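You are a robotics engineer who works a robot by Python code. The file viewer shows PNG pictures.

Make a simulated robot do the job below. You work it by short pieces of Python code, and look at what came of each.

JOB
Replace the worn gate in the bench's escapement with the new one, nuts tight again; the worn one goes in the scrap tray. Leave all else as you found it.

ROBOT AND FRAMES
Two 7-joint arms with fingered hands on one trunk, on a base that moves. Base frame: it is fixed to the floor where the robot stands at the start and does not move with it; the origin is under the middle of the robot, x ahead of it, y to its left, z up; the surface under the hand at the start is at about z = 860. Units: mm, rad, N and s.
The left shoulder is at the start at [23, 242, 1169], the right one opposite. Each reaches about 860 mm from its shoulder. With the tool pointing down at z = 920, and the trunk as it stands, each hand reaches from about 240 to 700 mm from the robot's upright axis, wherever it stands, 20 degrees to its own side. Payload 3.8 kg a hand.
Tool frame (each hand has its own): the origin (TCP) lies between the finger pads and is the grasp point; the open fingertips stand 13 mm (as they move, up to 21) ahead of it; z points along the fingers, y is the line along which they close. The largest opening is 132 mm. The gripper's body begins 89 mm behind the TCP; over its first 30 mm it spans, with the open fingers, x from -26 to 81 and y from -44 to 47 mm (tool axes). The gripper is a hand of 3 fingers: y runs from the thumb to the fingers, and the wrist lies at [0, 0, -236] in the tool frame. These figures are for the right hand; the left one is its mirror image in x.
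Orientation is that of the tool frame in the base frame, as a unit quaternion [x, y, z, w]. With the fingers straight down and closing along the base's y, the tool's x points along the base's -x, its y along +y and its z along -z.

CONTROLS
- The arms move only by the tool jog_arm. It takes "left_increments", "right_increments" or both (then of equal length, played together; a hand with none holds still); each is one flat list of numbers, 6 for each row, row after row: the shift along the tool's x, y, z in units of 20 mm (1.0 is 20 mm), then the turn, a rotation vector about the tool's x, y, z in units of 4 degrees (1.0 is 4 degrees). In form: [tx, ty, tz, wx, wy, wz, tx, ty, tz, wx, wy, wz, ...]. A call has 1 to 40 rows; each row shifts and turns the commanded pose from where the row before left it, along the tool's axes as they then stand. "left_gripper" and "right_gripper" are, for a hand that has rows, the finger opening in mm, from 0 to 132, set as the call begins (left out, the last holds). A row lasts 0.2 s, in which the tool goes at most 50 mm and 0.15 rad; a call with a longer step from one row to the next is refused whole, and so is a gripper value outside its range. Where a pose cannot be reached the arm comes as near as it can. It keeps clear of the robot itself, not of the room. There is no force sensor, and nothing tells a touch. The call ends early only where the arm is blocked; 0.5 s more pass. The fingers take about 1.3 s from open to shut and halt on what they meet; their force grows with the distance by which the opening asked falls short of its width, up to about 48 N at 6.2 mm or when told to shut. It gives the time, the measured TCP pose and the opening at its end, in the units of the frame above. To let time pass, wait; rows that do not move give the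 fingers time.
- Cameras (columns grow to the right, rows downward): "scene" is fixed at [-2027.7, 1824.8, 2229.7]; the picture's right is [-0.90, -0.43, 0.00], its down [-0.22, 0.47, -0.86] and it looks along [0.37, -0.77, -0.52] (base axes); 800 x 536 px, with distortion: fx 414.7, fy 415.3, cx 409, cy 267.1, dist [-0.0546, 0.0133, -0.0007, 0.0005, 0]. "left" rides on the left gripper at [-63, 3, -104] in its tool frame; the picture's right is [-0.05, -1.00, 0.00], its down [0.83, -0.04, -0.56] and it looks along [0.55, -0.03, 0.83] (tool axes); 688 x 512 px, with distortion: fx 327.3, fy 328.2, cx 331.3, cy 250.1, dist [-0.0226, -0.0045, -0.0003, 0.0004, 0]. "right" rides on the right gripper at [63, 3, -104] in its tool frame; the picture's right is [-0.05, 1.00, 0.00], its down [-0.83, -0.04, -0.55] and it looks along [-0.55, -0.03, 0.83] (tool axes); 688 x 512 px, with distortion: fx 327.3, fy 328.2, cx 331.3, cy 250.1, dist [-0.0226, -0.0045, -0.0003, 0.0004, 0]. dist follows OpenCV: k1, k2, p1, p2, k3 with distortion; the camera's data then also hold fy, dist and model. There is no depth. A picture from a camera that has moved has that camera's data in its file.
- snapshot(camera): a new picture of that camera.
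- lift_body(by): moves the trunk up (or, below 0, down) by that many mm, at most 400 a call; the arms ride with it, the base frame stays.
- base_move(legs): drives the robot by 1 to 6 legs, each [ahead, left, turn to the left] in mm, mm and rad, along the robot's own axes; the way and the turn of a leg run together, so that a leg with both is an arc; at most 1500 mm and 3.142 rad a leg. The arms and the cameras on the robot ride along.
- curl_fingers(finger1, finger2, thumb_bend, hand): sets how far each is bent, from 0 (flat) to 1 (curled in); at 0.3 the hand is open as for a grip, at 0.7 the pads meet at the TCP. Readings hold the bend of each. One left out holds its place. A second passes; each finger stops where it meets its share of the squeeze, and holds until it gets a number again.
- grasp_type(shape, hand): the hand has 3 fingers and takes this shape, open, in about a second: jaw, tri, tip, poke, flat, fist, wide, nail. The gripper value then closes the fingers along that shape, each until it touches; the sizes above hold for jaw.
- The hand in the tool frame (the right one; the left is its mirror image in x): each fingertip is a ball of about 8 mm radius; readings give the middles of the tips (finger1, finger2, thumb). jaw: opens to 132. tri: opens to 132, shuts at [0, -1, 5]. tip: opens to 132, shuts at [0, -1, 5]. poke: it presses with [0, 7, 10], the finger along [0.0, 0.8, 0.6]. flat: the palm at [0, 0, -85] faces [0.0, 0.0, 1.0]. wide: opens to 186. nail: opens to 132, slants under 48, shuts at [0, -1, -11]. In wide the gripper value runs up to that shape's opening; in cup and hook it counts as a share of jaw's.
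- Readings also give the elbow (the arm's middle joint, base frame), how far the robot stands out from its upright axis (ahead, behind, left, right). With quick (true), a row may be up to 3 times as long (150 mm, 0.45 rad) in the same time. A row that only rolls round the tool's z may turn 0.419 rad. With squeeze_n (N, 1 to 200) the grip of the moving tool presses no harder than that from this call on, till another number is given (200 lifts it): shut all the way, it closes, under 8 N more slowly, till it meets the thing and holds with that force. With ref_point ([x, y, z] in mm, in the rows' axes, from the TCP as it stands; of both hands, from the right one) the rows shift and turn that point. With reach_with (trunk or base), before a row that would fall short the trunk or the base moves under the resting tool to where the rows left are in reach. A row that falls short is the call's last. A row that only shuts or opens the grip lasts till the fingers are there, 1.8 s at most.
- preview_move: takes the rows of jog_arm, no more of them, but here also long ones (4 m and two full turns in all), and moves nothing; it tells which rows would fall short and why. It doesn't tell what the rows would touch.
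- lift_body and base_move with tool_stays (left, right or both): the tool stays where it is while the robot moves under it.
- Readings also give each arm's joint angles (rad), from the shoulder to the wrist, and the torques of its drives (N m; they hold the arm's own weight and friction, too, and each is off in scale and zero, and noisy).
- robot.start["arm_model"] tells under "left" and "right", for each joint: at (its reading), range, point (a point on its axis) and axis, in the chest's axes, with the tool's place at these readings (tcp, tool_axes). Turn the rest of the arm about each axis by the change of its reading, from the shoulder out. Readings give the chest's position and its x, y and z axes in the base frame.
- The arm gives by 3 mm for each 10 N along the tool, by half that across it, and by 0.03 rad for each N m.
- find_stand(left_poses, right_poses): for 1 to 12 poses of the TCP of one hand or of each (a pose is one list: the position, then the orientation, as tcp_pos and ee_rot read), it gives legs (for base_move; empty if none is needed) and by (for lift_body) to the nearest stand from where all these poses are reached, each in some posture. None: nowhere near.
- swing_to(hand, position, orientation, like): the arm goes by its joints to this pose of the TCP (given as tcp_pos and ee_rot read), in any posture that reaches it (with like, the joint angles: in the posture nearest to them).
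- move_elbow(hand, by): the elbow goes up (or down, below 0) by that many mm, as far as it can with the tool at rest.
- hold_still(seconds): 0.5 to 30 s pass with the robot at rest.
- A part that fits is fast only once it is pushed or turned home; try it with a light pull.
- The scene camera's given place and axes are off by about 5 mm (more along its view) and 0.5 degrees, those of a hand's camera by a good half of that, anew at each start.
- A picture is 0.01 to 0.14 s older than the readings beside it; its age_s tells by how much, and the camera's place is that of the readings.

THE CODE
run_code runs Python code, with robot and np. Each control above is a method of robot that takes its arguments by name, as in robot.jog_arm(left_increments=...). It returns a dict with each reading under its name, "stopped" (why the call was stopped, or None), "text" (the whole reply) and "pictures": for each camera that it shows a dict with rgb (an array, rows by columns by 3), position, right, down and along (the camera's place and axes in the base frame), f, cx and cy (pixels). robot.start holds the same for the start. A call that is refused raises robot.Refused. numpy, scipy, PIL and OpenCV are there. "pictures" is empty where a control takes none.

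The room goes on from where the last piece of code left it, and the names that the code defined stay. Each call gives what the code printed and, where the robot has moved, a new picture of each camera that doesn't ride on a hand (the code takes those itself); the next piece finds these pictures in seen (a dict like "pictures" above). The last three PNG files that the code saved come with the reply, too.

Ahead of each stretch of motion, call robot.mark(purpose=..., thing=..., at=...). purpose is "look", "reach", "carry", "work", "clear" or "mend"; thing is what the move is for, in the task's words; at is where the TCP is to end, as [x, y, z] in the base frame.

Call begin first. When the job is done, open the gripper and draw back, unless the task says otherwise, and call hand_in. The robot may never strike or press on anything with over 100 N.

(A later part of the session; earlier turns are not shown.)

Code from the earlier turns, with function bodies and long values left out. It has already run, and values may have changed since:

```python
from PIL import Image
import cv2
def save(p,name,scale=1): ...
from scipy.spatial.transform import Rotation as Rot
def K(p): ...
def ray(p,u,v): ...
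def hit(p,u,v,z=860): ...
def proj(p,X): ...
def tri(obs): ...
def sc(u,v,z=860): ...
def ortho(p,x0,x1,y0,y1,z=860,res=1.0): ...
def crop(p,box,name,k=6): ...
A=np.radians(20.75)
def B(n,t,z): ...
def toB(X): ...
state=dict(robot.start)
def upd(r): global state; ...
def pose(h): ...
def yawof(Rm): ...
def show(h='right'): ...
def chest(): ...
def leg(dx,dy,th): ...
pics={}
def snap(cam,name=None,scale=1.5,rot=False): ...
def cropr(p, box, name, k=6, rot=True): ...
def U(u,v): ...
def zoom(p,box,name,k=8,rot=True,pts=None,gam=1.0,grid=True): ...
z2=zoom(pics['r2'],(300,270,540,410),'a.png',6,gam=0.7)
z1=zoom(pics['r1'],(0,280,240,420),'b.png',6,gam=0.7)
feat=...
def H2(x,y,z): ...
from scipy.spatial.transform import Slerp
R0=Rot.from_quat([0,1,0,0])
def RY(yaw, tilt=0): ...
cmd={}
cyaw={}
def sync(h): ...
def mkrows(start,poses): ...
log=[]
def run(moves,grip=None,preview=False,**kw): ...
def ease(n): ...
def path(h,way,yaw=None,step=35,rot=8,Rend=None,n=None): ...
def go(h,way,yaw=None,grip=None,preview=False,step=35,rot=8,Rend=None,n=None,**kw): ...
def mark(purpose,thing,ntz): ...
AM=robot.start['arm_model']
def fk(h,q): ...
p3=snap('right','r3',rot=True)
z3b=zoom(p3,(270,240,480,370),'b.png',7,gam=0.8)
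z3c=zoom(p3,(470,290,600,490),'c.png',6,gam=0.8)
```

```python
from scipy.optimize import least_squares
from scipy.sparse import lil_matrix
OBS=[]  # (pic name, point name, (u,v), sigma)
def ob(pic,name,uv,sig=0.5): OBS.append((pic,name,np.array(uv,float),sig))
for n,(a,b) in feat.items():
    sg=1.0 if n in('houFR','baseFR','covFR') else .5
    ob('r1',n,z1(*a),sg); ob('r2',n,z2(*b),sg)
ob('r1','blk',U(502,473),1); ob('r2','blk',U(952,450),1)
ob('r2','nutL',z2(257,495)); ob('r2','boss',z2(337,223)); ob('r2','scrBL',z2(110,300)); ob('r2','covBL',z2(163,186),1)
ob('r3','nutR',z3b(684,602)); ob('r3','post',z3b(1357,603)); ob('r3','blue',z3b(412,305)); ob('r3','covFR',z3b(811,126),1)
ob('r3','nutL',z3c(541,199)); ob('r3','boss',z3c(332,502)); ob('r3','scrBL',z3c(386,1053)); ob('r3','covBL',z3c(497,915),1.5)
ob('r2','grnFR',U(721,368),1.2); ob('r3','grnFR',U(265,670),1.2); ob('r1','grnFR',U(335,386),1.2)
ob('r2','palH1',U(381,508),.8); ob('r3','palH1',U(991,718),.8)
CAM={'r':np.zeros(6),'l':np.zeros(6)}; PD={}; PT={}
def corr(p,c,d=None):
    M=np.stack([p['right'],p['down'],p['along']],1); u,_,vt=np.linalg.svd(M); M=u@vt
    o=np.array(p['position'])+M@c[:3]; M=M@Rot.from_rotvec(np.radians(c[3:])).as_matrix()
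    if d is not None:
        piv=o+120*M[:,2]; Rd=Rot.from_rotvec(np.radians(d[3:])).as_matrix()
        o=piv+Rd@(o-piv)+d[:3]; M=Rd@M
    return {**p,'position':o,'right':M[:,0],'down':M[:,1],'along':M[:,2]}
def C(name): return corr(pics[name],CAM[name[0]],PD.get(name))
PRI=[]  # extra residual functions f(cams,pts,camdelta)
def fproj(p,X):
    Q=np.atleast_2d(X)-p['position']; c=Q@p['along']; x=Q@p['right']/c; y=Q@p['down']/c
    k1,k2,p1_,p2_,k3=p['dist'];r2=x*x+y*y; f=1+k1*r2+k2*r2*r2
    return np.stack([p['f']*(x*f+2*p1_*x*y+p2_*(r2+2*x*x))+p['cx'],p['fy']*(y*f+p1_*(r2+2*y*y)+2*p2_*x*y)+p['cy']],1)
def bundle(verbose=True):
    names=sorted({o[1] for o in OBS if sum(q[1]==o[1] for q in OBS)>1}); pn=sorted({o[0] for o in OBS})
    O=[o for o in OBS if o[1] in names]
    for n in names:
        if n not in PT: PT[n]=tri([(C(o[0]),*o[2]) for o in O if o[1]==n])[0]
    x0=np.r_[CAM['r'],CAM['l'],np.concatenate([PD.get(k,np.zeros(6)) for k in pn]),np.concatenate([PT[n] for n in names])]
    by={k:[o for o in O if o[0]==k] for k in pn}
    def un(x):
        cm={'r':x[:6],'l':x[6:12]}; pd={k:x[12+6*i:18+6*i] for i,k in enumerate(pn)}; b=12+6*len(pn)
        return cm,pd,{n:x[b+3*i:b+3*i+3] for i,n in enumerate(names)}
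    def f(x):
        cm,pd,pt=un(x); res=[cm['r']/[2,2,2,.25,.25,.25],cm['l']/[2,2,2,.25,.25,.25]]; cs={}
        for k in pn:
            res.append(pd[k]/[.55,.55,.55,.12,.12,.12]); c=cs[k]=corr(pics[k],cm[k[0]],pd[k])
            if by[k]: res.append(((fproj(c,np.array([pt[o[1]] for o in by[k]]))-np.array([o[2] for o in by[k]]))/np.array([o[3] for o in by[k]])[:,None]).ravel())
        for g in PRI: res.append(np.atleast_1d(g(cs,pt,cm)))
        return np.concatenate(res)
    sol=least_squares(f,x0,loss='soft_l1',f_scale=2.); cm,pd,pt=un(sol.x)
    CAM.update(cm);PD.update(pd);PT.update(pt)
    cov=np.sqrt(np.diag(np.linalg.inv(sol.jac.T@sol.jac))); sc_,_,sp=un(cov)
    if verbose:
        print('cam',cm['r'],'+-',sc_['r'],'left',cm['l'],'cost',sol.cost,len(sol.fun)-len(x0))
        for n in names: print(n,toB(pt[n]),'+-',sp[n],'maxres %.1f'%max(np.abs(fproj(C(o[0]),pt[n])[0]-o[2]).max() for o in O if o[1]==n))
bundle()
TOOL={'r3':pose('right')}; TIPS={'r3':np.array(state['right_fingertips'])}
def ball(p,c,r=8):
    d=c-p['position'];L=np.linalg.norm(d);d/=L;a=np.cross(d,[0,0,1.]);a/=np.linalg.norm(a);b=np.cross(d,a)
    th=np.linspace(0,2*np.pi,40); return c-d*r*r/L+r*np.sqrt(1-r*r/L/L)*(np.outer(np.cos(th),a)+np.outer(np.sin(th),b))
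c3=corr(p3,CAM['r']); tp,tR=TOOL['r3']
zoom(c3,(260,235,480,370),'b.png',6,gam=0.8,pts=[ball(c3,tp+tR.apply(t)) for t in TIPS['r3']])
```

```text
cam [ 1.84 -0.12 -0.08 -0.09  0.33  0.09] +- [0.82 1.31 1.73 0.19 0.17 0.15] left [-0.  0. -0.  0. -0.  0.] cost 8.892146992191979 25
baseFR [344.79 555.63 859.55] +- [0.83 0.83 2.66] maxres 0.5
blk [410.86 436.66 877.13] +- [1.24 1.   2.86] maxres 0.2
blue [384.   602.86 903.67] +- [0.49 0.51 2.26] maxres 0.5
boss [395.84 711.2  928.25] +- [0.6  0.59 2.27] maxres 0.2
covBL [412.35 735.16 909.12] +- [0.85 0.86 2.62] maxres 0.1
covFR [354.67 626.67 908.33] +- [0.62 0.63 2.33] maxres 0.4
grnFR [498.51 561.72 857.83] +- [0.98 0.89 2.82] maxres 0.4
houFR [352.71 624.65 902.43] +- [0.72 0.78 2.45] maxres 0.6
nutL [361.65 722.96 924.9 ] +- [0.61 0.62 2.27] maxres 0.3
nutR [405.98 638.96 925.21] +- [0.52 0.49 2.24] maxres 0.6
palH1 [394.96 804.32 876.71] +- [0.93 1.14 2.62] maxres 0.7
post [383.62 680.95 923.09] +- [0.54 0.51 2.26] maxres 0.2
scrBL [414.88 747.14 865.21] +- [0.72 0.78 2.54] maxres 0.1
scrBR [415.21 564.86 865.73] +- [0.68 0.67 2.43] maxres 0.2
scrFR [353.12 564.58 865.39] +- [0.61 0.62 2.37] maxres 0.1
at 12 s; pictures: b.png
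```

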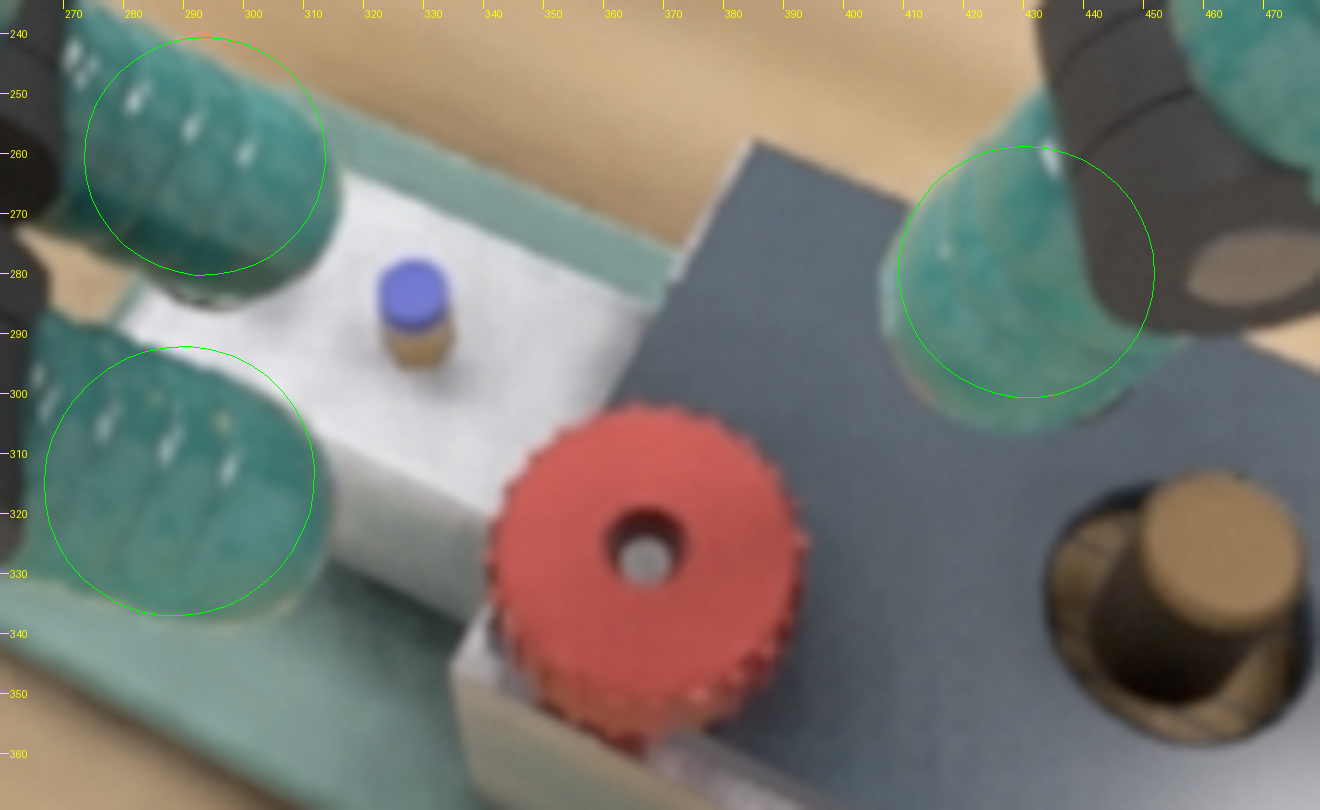

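```python
outl={1:[(330,195),(322,240),(290,285),(240,312),(300,105),(322,150)],0:[(318,550),(308,610),(275,660),(220,688),(170,692),(300,485),(260,440)],2:[(957,310),(968,370),(1000,425),(1060,463),(1120,472),(1180,460),(965,260)]}
tipn=np.array([[12,26.2,5.0],[-12,26.2,5.0],[0,-26.8,4.0]])
nrm={i:np.array([np.r_[cv2.undistortPoints(np.array([[z3b(*q)]],float),K(p3),p3['dist'])[0,0],1] for q in v]) for i,v in outl.items()}
def tipres(cs,pt,cm,sig=0.9):
    c=corr(p3,cm['r']); M=np.stack([c['right'],c['down'],c['along']],1); out=[]
    for i,v in nrm.items():
        d=v@M.T; d/=np.linalg.norm(d,axis=1)[:,None]; w=tp+tR.apply(tipn[i])-c['position']
        out.append((np.linalg.norm(np.cross(d,w),axis=1)-8.5)/sig)
    return np.concatenate(out)
tp3,tR3=tp,tR
print('mount from reading',tR.inv().apply(p3['position']-tp))
print(tipres(None,None,CAM,1))
PRI.append(tipres); bundle(); print(tipres(None,None,CAM,1))
c3=corr(p3,CAM['r'])
zoom(c3,(260,235,480,370),'b.png',6,gam=0.8,pts=[ball(c3,tp+tR.apply(t),8.5) for t in tipn])
```

```text
mount from reading [  62.95    2.88 -104.45]
[ 1.12  1.83  2.17  2.01 -0.77  0.18  0.47  0.94  1.08  0.58 -0.04 -0.31 -1.18  0.78  1.55  2.29  2.54  2.41  2.13  0.1 ]
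cam [ 1.68  2.08 -3.05 -0.1   0.37  0.03] +- [0.47 0.54 1.11 0.18 0.15 0.15] left [ 0. -0.  0. -0.  0. -0.] cost 13.679852120264542 45
baseFR [344.92 555.6  863.44] +- [0.83 0.83 1.81] maxres 0.5
blk [411.1  436.75 880.95] +- [1.23 0.99 2.06] maxres 0.2
blue [384.03 602.86 907.57] +- [0.48 0.51 1.23] maxres 0.5
boss [395.72 711.09 932.18] +- [0.58 0.56 1.22] maxres 0.2
covBL [412.18 735.04 913.08] +- [0.82 0.83 1.78] maxres 0.1
covFR [354.69 626.61 912.24] +- [0.61 0.63 1.35] maxres 0.5
grnFR [498.46 561.89 861.77] +- [0.98 0.89 2.07] maxres 0.4
houFR [352.74 624.59 906.33] +- [0.71 0.78 1.53] maxres 0.6
nutL [361.57 722.8  928.84] +- [0.6  0.58 1.23] maxres 0.3
nutR [405.93 638.96 929.13] +- [0.49 0.49 1.18] maxres 0.6
palH1 [394.73 804.07 880.71] +- [0.9  1.09 1.76] maxres 0.7
post [383.55 680.87 927.02] +- [0.52 0.5  1.19] maxres 0.2
scrBL [414.69 747.   869.22] +- [0.68 0.75 1.64] maxres 0.1
scrBR [415.28 564.9  869.63] +- [0.68 0.66 1.48] maxres 0.2
scrFR [353.23 564.55 869.28] +- [0.61 0.62 1.37] maxres 0.1
[ 0.37  0.57  0.44  0.01 -0.15  0.05  0.08  0.02 -0.21 -0.93 -1.57  0.   -0.22  0.01  0.14  0.48  0.58  0.58  0.65  0.  ]
at 12 s; pictures: b.png
```

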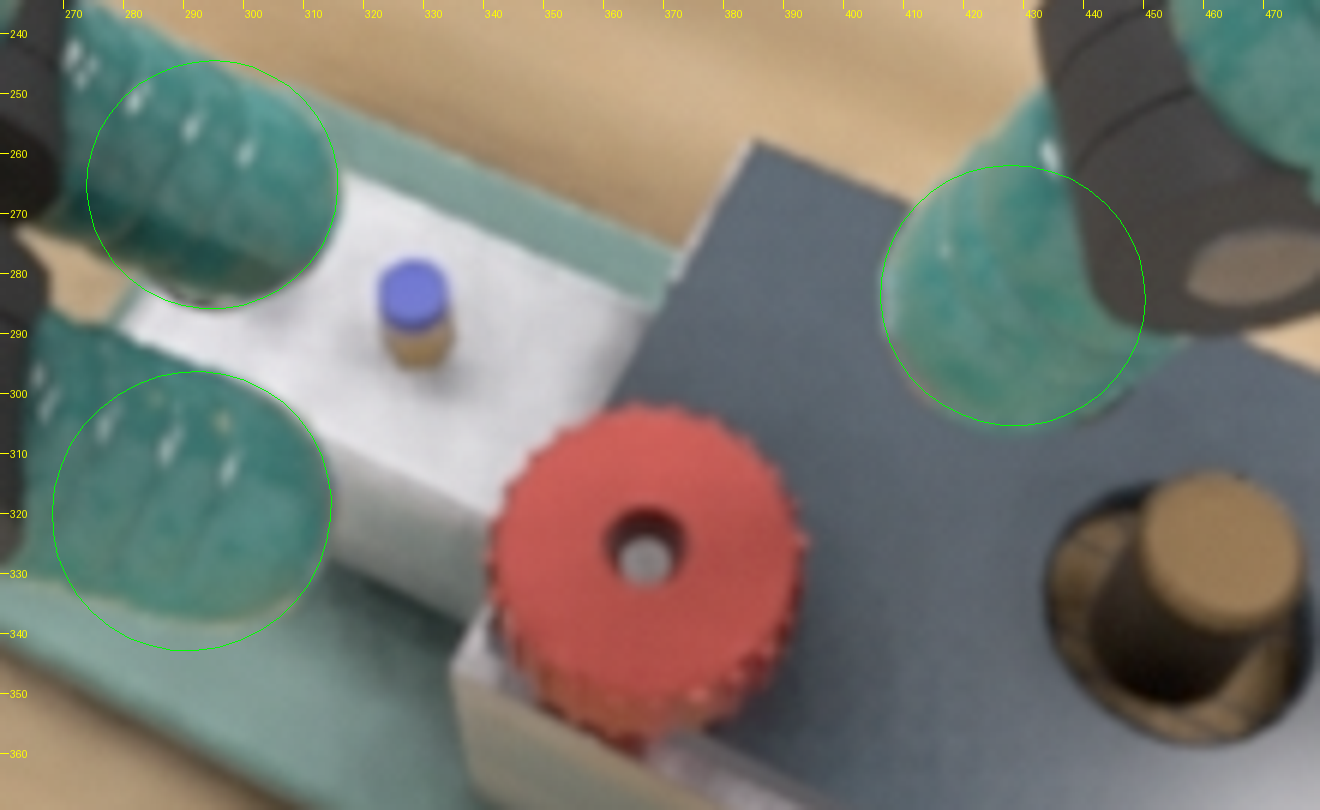

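```python
def tcp_for(c,yaw,off):
    """TCP (ntz) so that the tool point off=(x,y) lies over c (ntz)"""
    return np.array(c,float)-toB(RY(yaw).apply([off[0],off[1],0]))
def grip(h,g,**kw):
    return run({h:[cmd[h]]},{h:g},**kw)
def snapk(cam,name,**kw):
    p=snap(cam,name,rot=(cam=='right'),**kw); TOOL[name]=pose(cam); TIPS[name]=np.array(state[cam+'_fingertips']); return p
nR=np.array([405.8,639.0,928.7]); OFFN=np.array([0,1.5])
mark('reach','back nut',nR)
w=tcp_for(nR,-170,OFFN)
go('right',[w+[0,0,22],w],yaw=-170,step=14)
p=snapk('right','r4')
c=corr(p,CAM['r'])
def circ(c,r): 
    th=np.linspace(0,2*np.pi,50); return np.array([B(c[0]+r*np.cos(a),c[1]+r*np.sin(a),c[2]) for a in th])
z4=zoom(c,(260,190,480,370),'a.png',6,gam=0.8,pts=[circ(toB(PT['nutR']),13),PT['nutR'],circ(toB(PT['nutR'])-[0,0,10],13)])
print(state['right_fingertips'])
```

```text
r ntz [406.15 639.59 928.7 ] yaw -169.9 err [ 0.61 -0.88  0.  ] [0.26 0.32 0.1 ] w 35.2 j7 2.766 tq [9.78, 4.79, 3.65, -1.08, -0.12, -0.03, -0.06] t 12.9
[[12.0, 26.4, 4.7], [-12.1, 26.3, 5.6], [0.6, -26.9, 4.1]]
at 13 s; pictures: scene, r4.png, a.png
```

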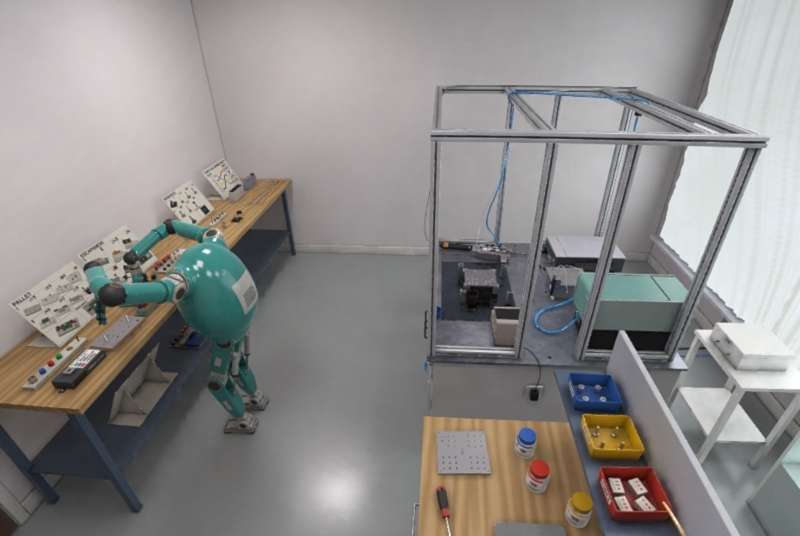

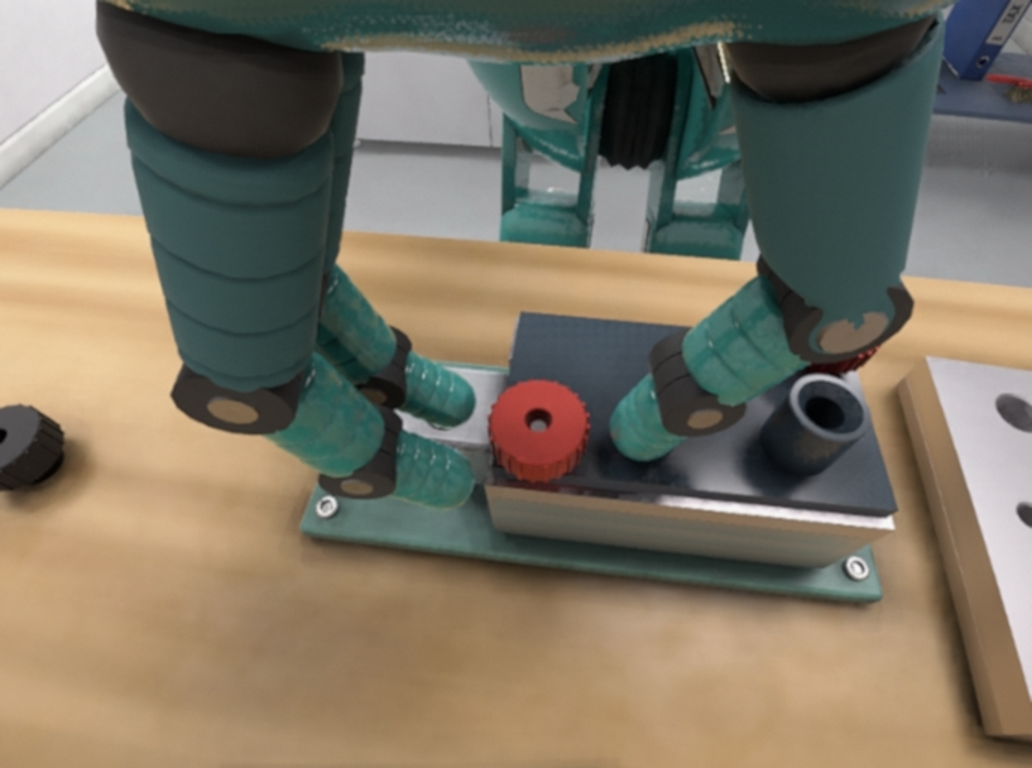

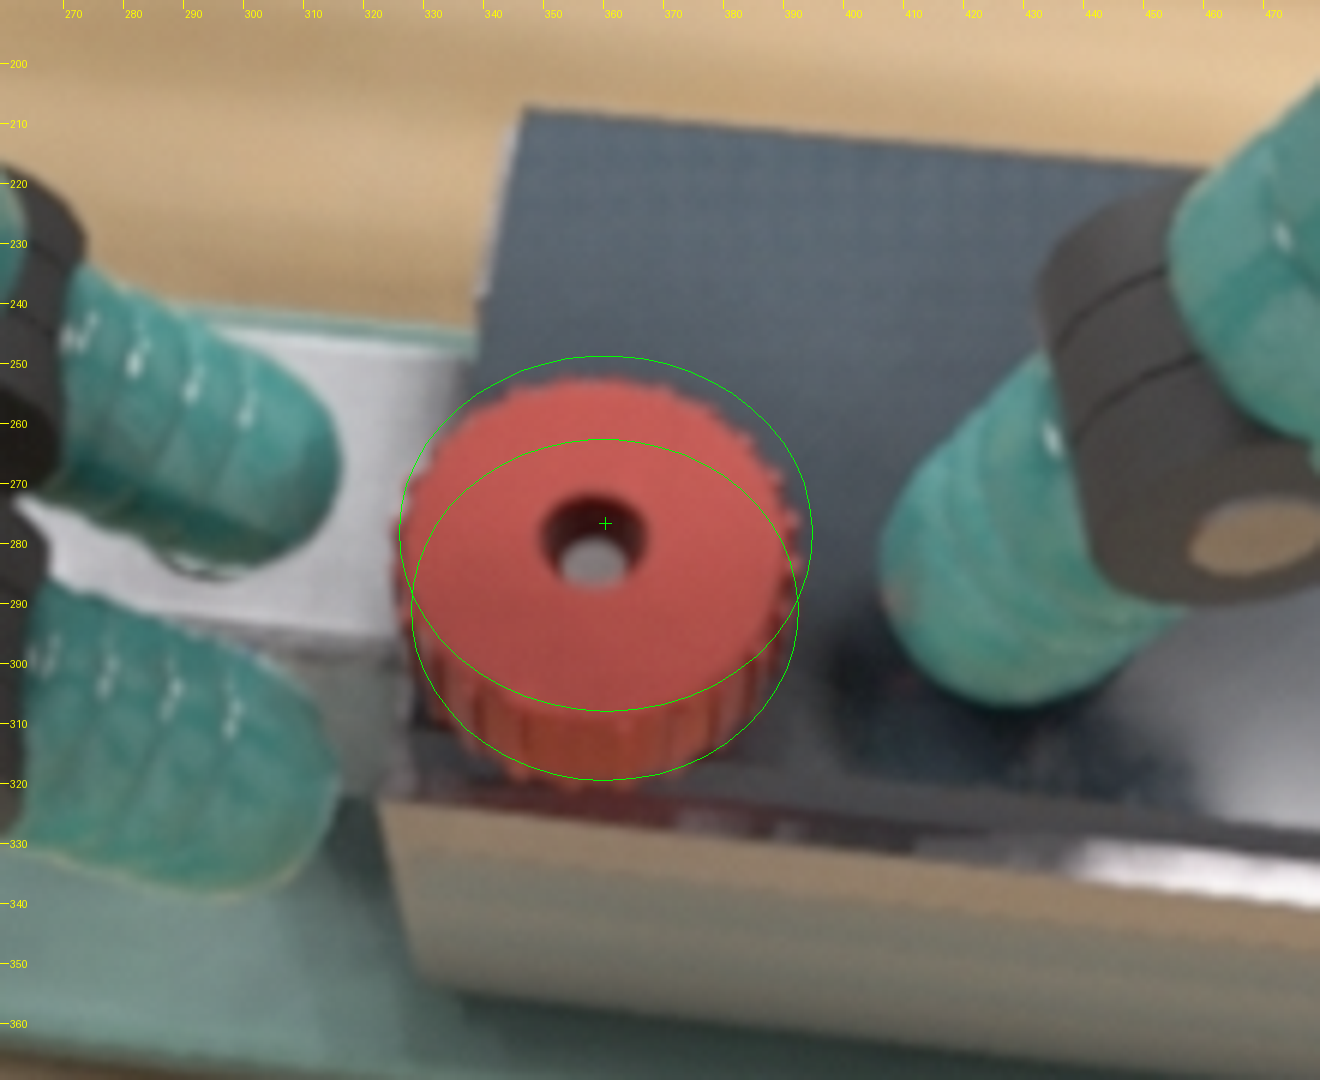

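```python
def circum(t):
    t=np.array(t)[:,:2]; Am=2*(t[1:]-t[0]); b=(t[1:]**2).sum(1)-(t[0]**2).sum(); c=np.linalg.solve(Am,b); return c,np.linalg.norm(t[0]-c)
def screw(h,c,off,yaw1,dz=0.,rot=22,grip=None,lead=0,tail=0,**kw):
    """turn about the vertical through c=(n,t), TCP z changes by dz"""
    y0=cyaw[h]; z0=cmd[h][0][2]; n=1
    while np.diff(np.r_[0,ease(n)]).max()*abs(yaw1-y0)>rot: n+=1
    ps=[cmd[h]]*lead+[(B(*tcp_for((c[0],c[1],z0+u*dz),y0+u*(yaw1-y0),off)),RY(y0+u*(yaw1-y0))) for u in ease(n)]
    ps+= [ps[-1]]*tail
    r=run({h:ps},None if grip is None else {h:grip},**({'quick':True} if rot>8.4 else {}),**kw); cyaw[h]=yaw1; return r
mark('work','back nut',nR)
grip('right',0); print(state['right_fingertips'],circum(state['right_fingertips']))
pa=snapk('right','r5')
screw('right',nR,OFFN,-150,rot=5)
print(state['right_fingertips'],circum(state['right_fingertips']))
pb=snapk('right','r6')
def side(names,box=(290,225,430,345),k=5,out='a.png',gam=0.8):
    ims=[]
    for n in names:
        zoom(pics[n],box,'/tmp/t.png',k,gam=gam,rot=n[0]=='r'); ims.append(np.array(Image.open('/tmp/t.png')))
    Image.fromarray(np.hstack(ims)).save(out)
side(['r5','r6'])
```

```text
r ntz [406.37 638.76 929.  ] yaw -169.8 err [ 0.83 -1.72  0.3 ] [0.25 0.21 0.21] w 12.6 j7 2.765 tq [8.95, 3.38, 2.86, -0.55, 0.1, 0.42, 0.04] t 14.2
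[[12.4, 13.7, 6.1], [-11.9, 15.5, 5.9], [-0.6, -18.3, 4.6]] (array([-0.8 ,  0.42]), np.float64(18.723036927324905))
r ntz [404.21 641.82 928.1 ] yaw -149.9 err [-0.84  1.52 -0.6 ] [-0.13  0.22  0.07] w 11.1 j7 2.429 tq [10.05, 6.47, 3.85, -0.32, -0.06, -0.5, -0.09] t 15.8
[[11.5, 10.1, 3.6], [-11.4, 10.1, 4.5], [-0.4, -10.9, 2.5]] (array([0.05, 2.72]), np.float64(13.624100378047393))
at 16 s; pictures: scene, r6.png, t.png, a.png
```

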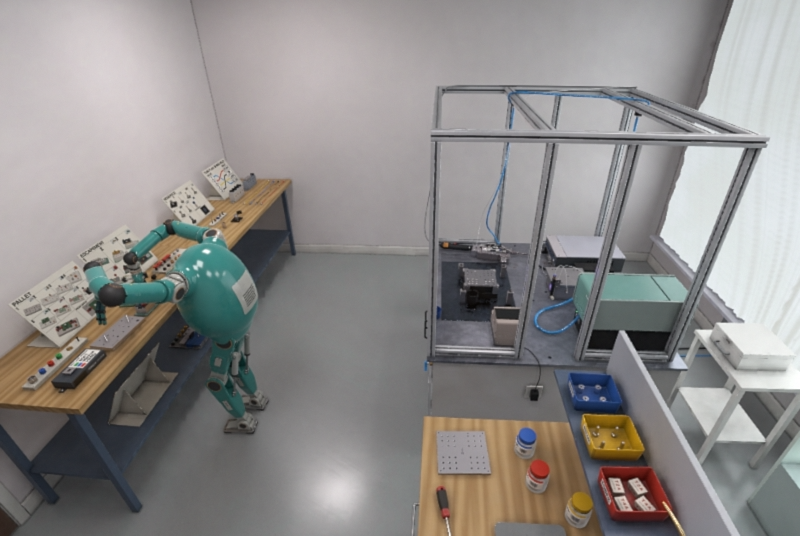

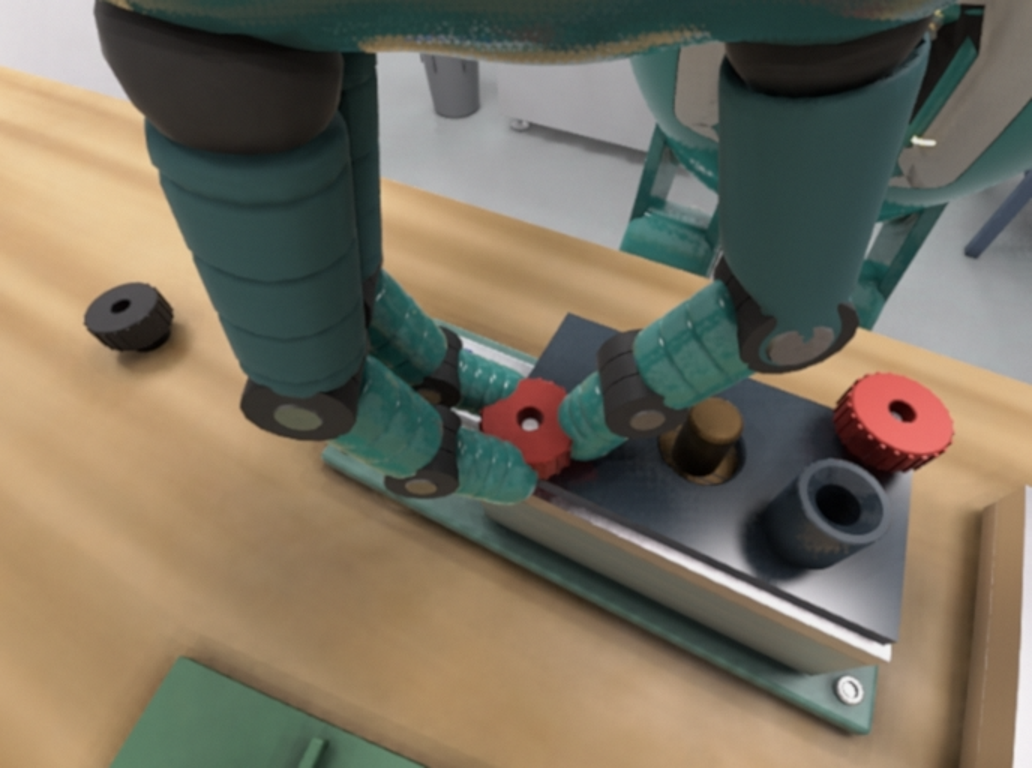

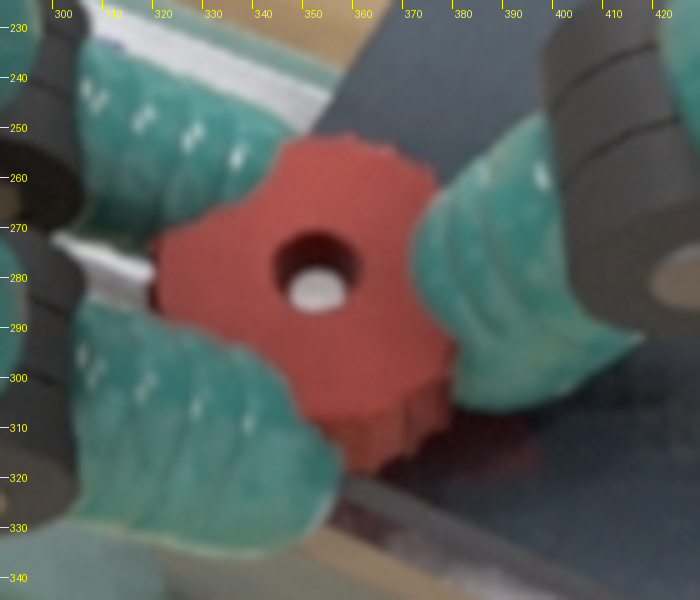

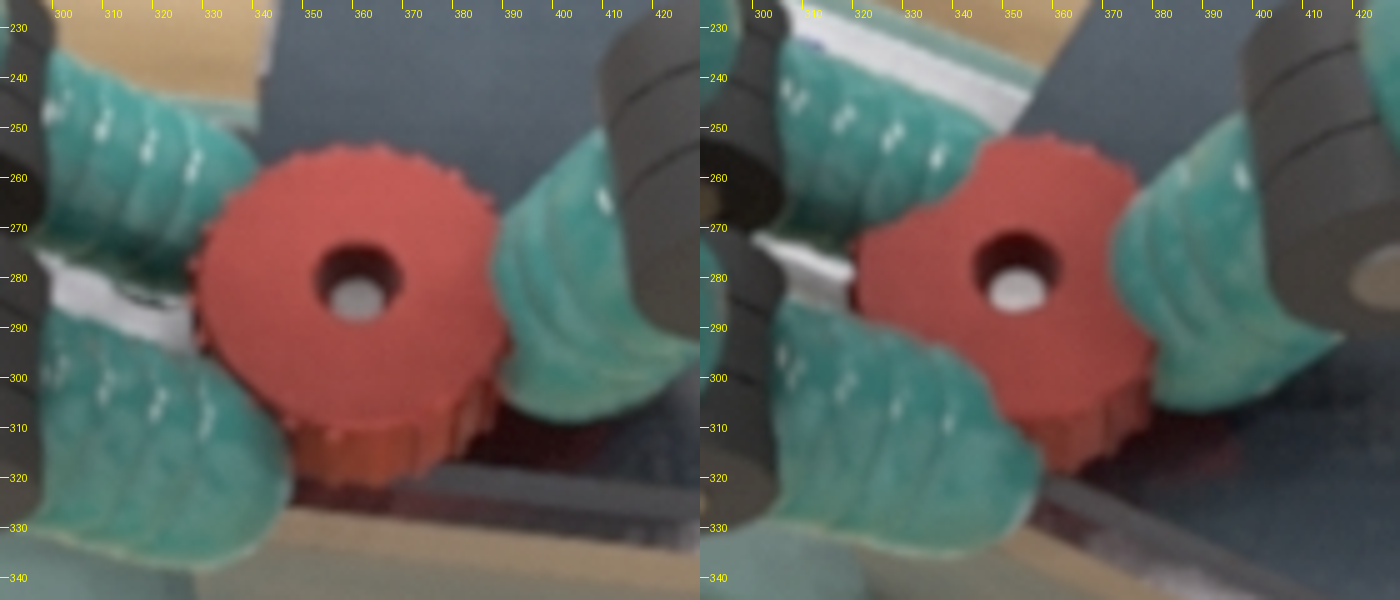

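```python
nR=np.array([405.5,639.3,928.7]); OFFN=np.array([0,1.9])
screw('right',nR,OFFN,0,dz=0.4,rot=20,grip=0,squeeze_n=12)
print(state['right_fingertips'],circum(state['right_fingertips']))
snapk('right','r7')
side(['r6','r7'])
```

```text
r ntz [406.04 635.36 928.5 ] yaw 0.3 err [ 0.54 -2.04 -0.6 ] [-0.13 -0.09  0.34] w 10.4 j7 -0.195 tq [10.22, 2.45, 4.65, 0.01, 0.21, 0.64, -0.09] t 18.1
[[12.2, 10.7, 3.7], [-11.6, 11.4, 4.3], [0.6, -12.9, 4.8]] (array([0.03, 2.03]), np.float64(14.939422719421374))
at 18 s; pictures: scene, r7.png, t.png, a.png
```

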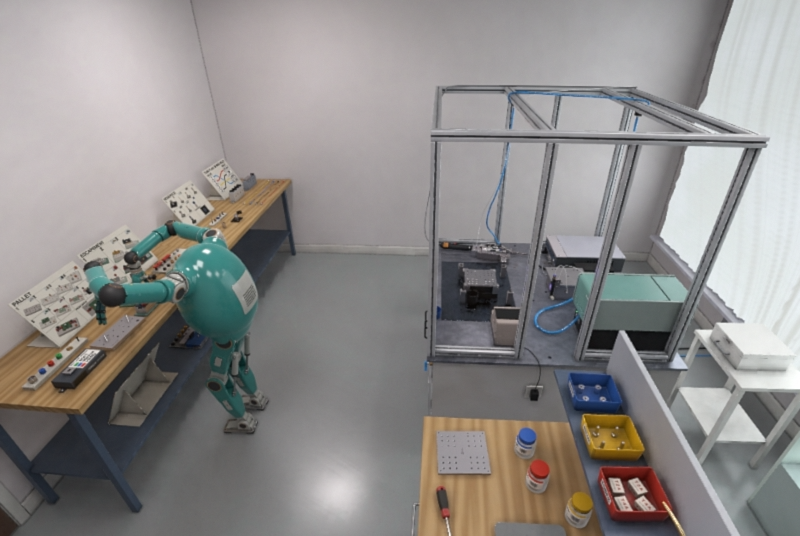

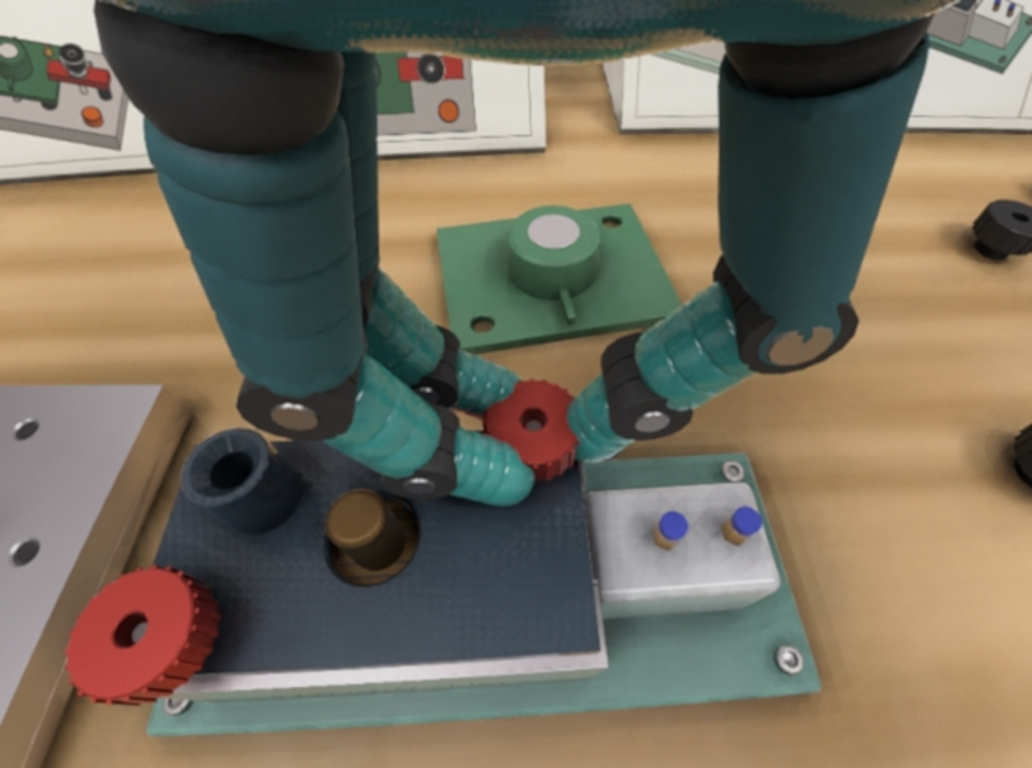

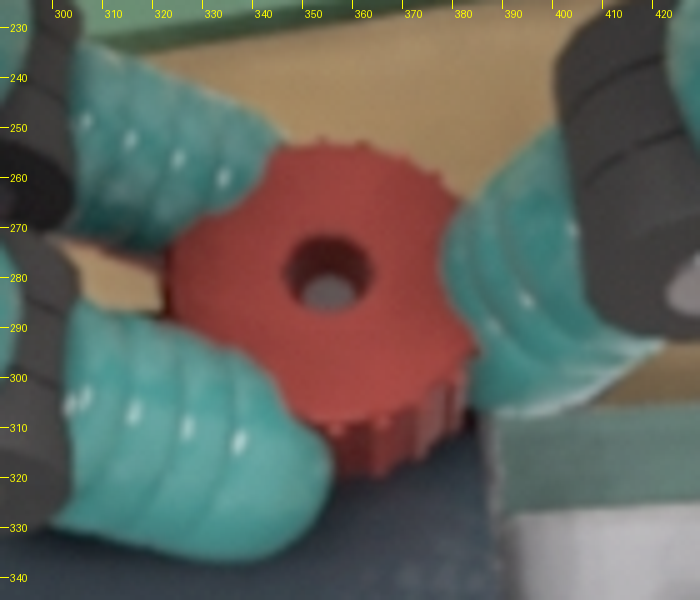

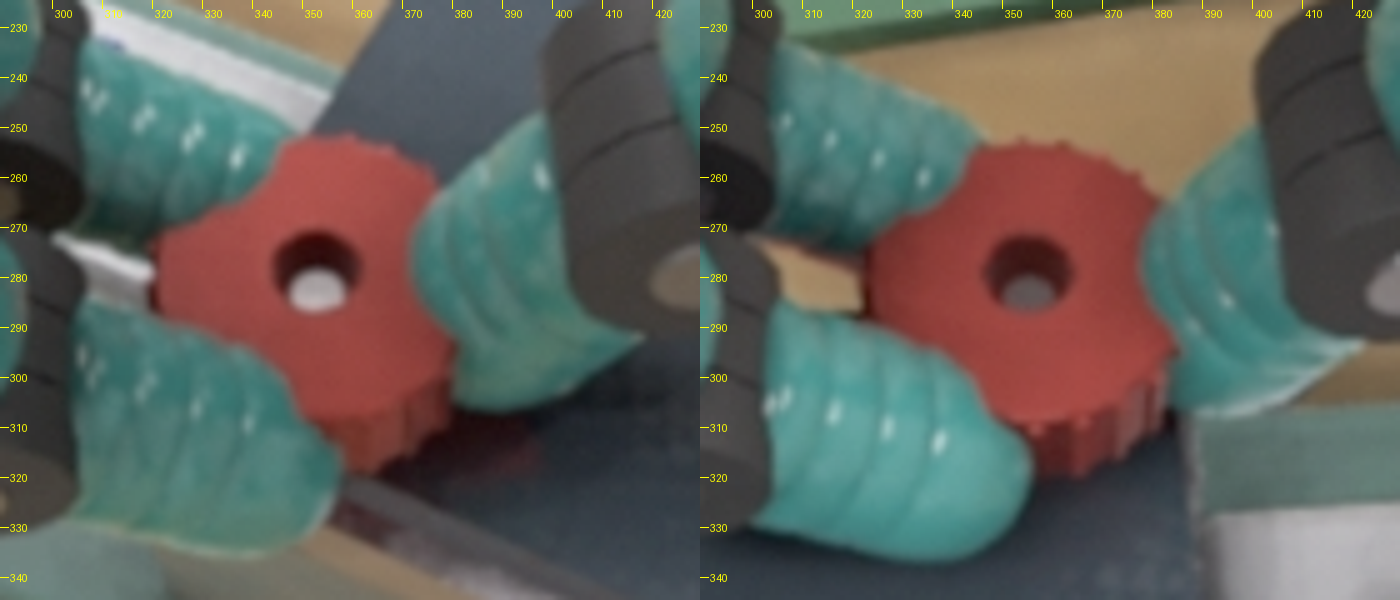

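```python
OFFN=np.array([0,2.8])
screw('right',nR,OFFN,150,dz=2.0,rot=20)
print(state['right_fingertips'],circum(state['right_fingertips']))
snapk('right','r8')
side(['r5','r7','r8'],box=(310,240,400,325),k=6)
```

```text
r ntz [407.13 640.5  930.1 ] yaw 150.3 err [ 0.23 -1.22 -1.  ] [0.2  0.16 0.3 ] w 9.3 j7 -2.822 tq [11.12, 5.46, 4.92, -0.35, -0.06, 0.17, 0.01] t 20.5
[[11.9, 12.0, 5.0], [-11.5, 12.8, 4.9], [0.6, -12.9, 4.8]] (array([-0.14,  2.45]), np.float64(15.367792881567873))
at 20 s; pictures: scene, r8.png, t.png, a.png
```

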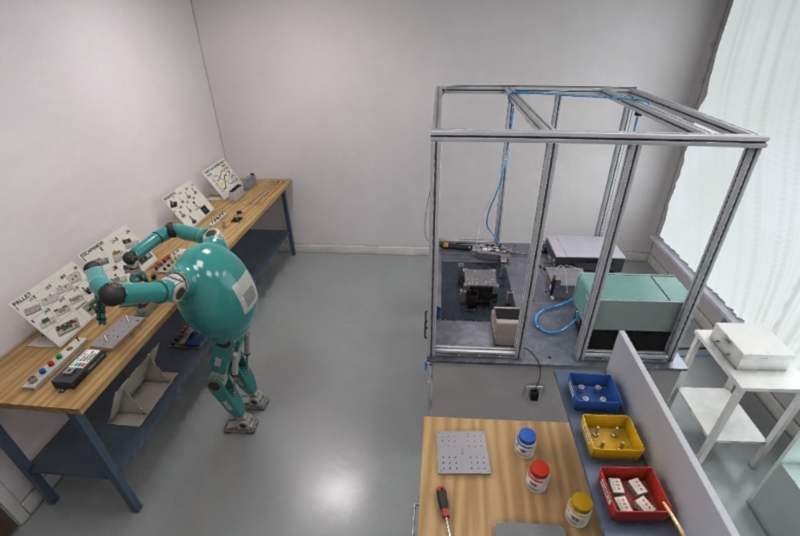

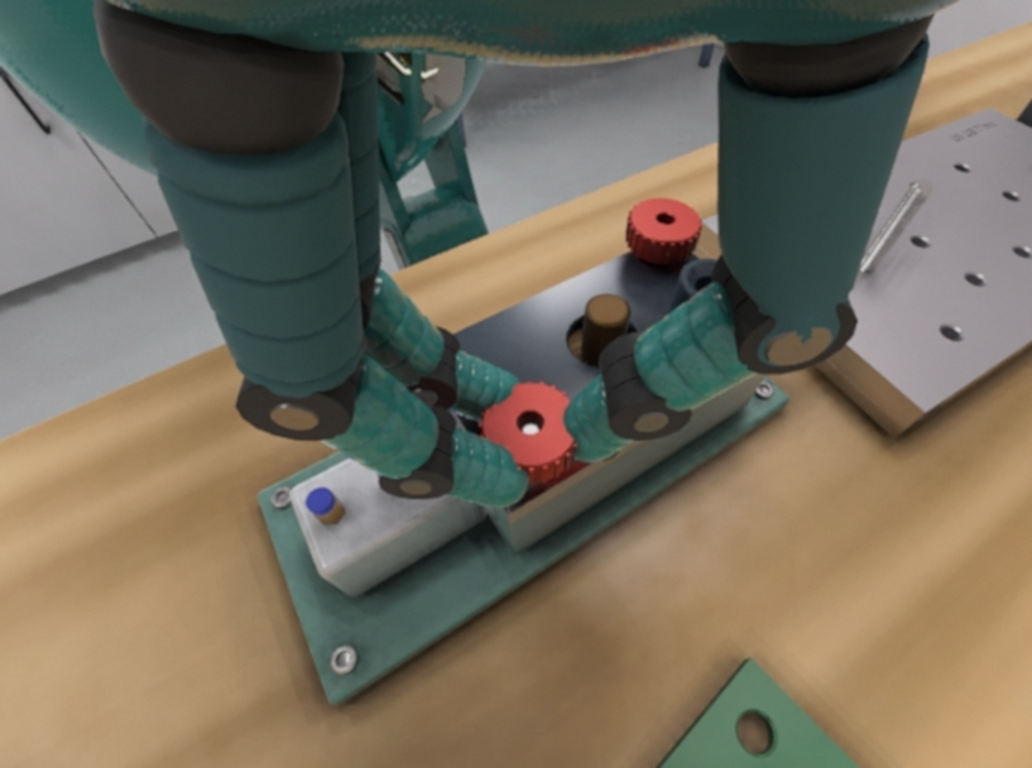

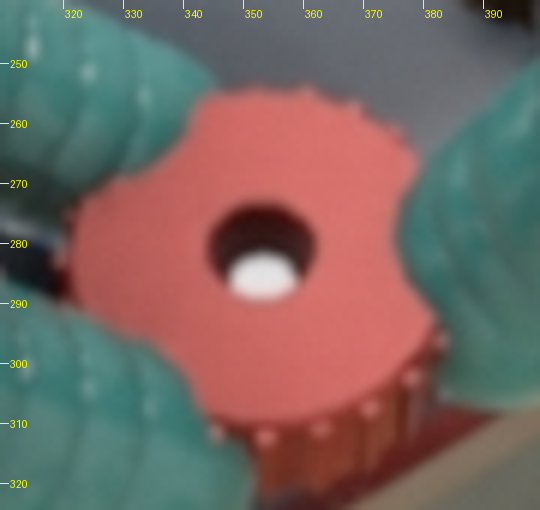

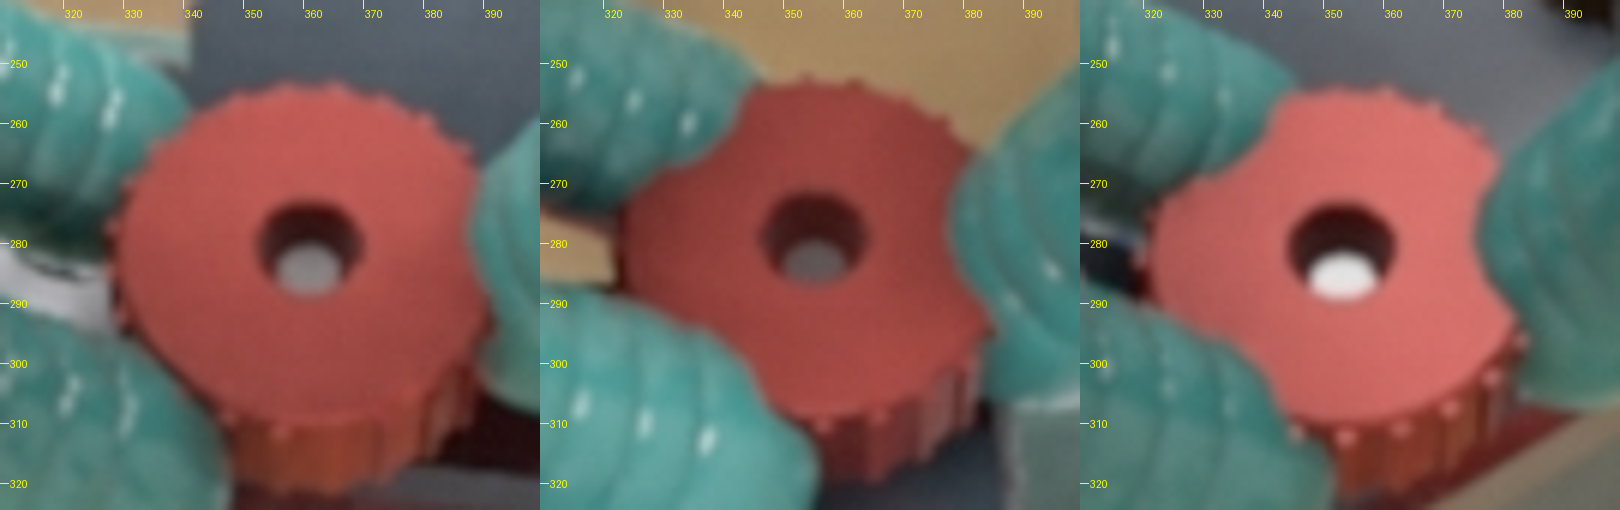

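```python
def camtool(name):
    """camera of that picture in the tool frame"""
    p=corr(pics[name],CAM[name[0]]); tp_,tR_=TOOL[name]; Ri=tR_.inv()
    return {**p,'position':Ri.apply(p['position']-tp_),'right':Ri.apply(p['right']),'down':Ri.apply(p['down']),'along':Ri.apply(p['along'])}
def rot_uv(u,v): return 687-u,511-v
def hitax(p,uv,ax,val):
    d=ray(p,*uv); o=p['position']; return o+d*(val-o[ax])/d[ax]
ct=camtool('r4'); print(ct['position'])
for x in (9,10,11):
    print('thumb knuckle',hitax(ct,U(705,418),0,x),'mid',hitax(ct,U(853,335),0,x+2),'finger knuckle',hitax(ct,U(358,487),0,x+12),hitax(ct,U(232,409),0,x+14))
ct=camtool('r8')
print('closed',hitax(ct,U(648,421),0,10),hitax(ct,U(417,487),0,22))
for n,uv in dict(r4=(358.5,279.5),r5=(361,280.6),r6=(353,278.2),r7=(355.2,279.3),r8=(353,281.2)).items():
    ct=camtool(n); print(n,[hitax(ct,rot_uv(*uv),2,z) for z in(0,1)],hitax(ct,rot_uv(*uv),0,0))
```

```text
[  63.34    4.6  -106.62]
thumb knuckle [  9.   -35.82 -11.41] mid [ 11.   -53.07 -41.34] finger knuckle [ 21.    40.37 -10.29] [ 23.    48.17 -45.29]
thumb knuckle [ 10.   -35.08 -13.16] mid [ 12.   -51.97 -42.59] finger knuckle [ 22.    39.53 -12.57] [ 24.    47.09 -46.81]
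thumb knuckle [ 11.   -34.33 -14.92] mid [ 13.   -50.87 -43.84] finger knuckle [ 23.    38.68 -14.84] [ 25.    46.01 -48.33]
closed [ 10.   -22.96 -17.3 ] [ 22.    25.09 -16.34]
r4 [array([0.61, 1.39, 0.  ]), array([0.02, 1.36, 1.  ])] [0.   1.36 1.03]
r5 [array([ 0.88, -0.06,  0.  ]), array([ 0.29, -0.1 ,  1.  ])] [ 0.   -0.12  1.5 ]
r6 [array([0.09, 3.45, 0.  ]), array([-0.51,  3.43,  1.  ])] [0.   3.44 0.15]
r7 [array([-1.42,  3.25,  0.  ]), array([-2.02,  3.23,  1.  ])] [ 0.    3.31 -2.41]
r8 [array([-1.2 ,  1.92,  0.  ]), array([-1.79,  1.91,  1.  ])] [ 0.    1.94 -2.06]
at 20 s; pictures: none, as the robot has not moved
```

```python
M_=[(TOOL[n][1].inv().apply(pics[n]['position']-TOOL[n][0])) for n in TOOL]; print(np.array(M_))
def setz(h,z): return z-cmd[h][0][2]
mark('work','back nut',nR)
screw('right',nR,(0,1.2),-170,dz=setz('right',929.4),rot=24,grip=31,lead=1)
print(state['right_fingertips'])
snapk('right','r9')
grip('right',0,squeeze_n=8); print(state['right_fingertips'],circum(state['right_fingertips']))
snapk('right','r10')
side(['r8','r9','r10'],box=(300,235,410,335),k=5)
```

```text
[[  62.95    2.88 -104.45]
 [  63.47    2.93 -102.92]
 [  63.15    2.8  -102.89]
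 [  63.62    3.13 -102.79]
 [  61.91    3.87 -103.21]
 [  61.68    1.49 -103.66]]
r ntz [406.19 640.   928.  ] yaw -169.9 err [ 0.9  -0.48 -1.4 ] [0.  0.  0.1] w 31.6 j7 2.772 tq [10.14, 5.14, 4.12, -1.03, -0.02, 0.0, -0.07] t 24.9
[[11.7, 23.5, 5.5], [-12.0, 24.2, 4.4], [-0.2, -23.8, 4.3]]
r ntz [406.69 640.46 928.1 ] yaw -169.7 err [ 1.4  -0.02 -1.3 ] [-0.1   0.12  0.32] w 18.1 j7 2.768 tq [11.03, 4.46, 4.19, -0.86, 0.0, -0.03, -0.01] t 26.3
[[11.9, 16.5, 5.6], [-11.4, 16.6, 5.1], [0.2, -17.7, 4.3]] (array([0.19, 1.41]), np.float64(19.10645112961521))
at 26 s; pictures: scene, r10.png, t.png, a.png
```

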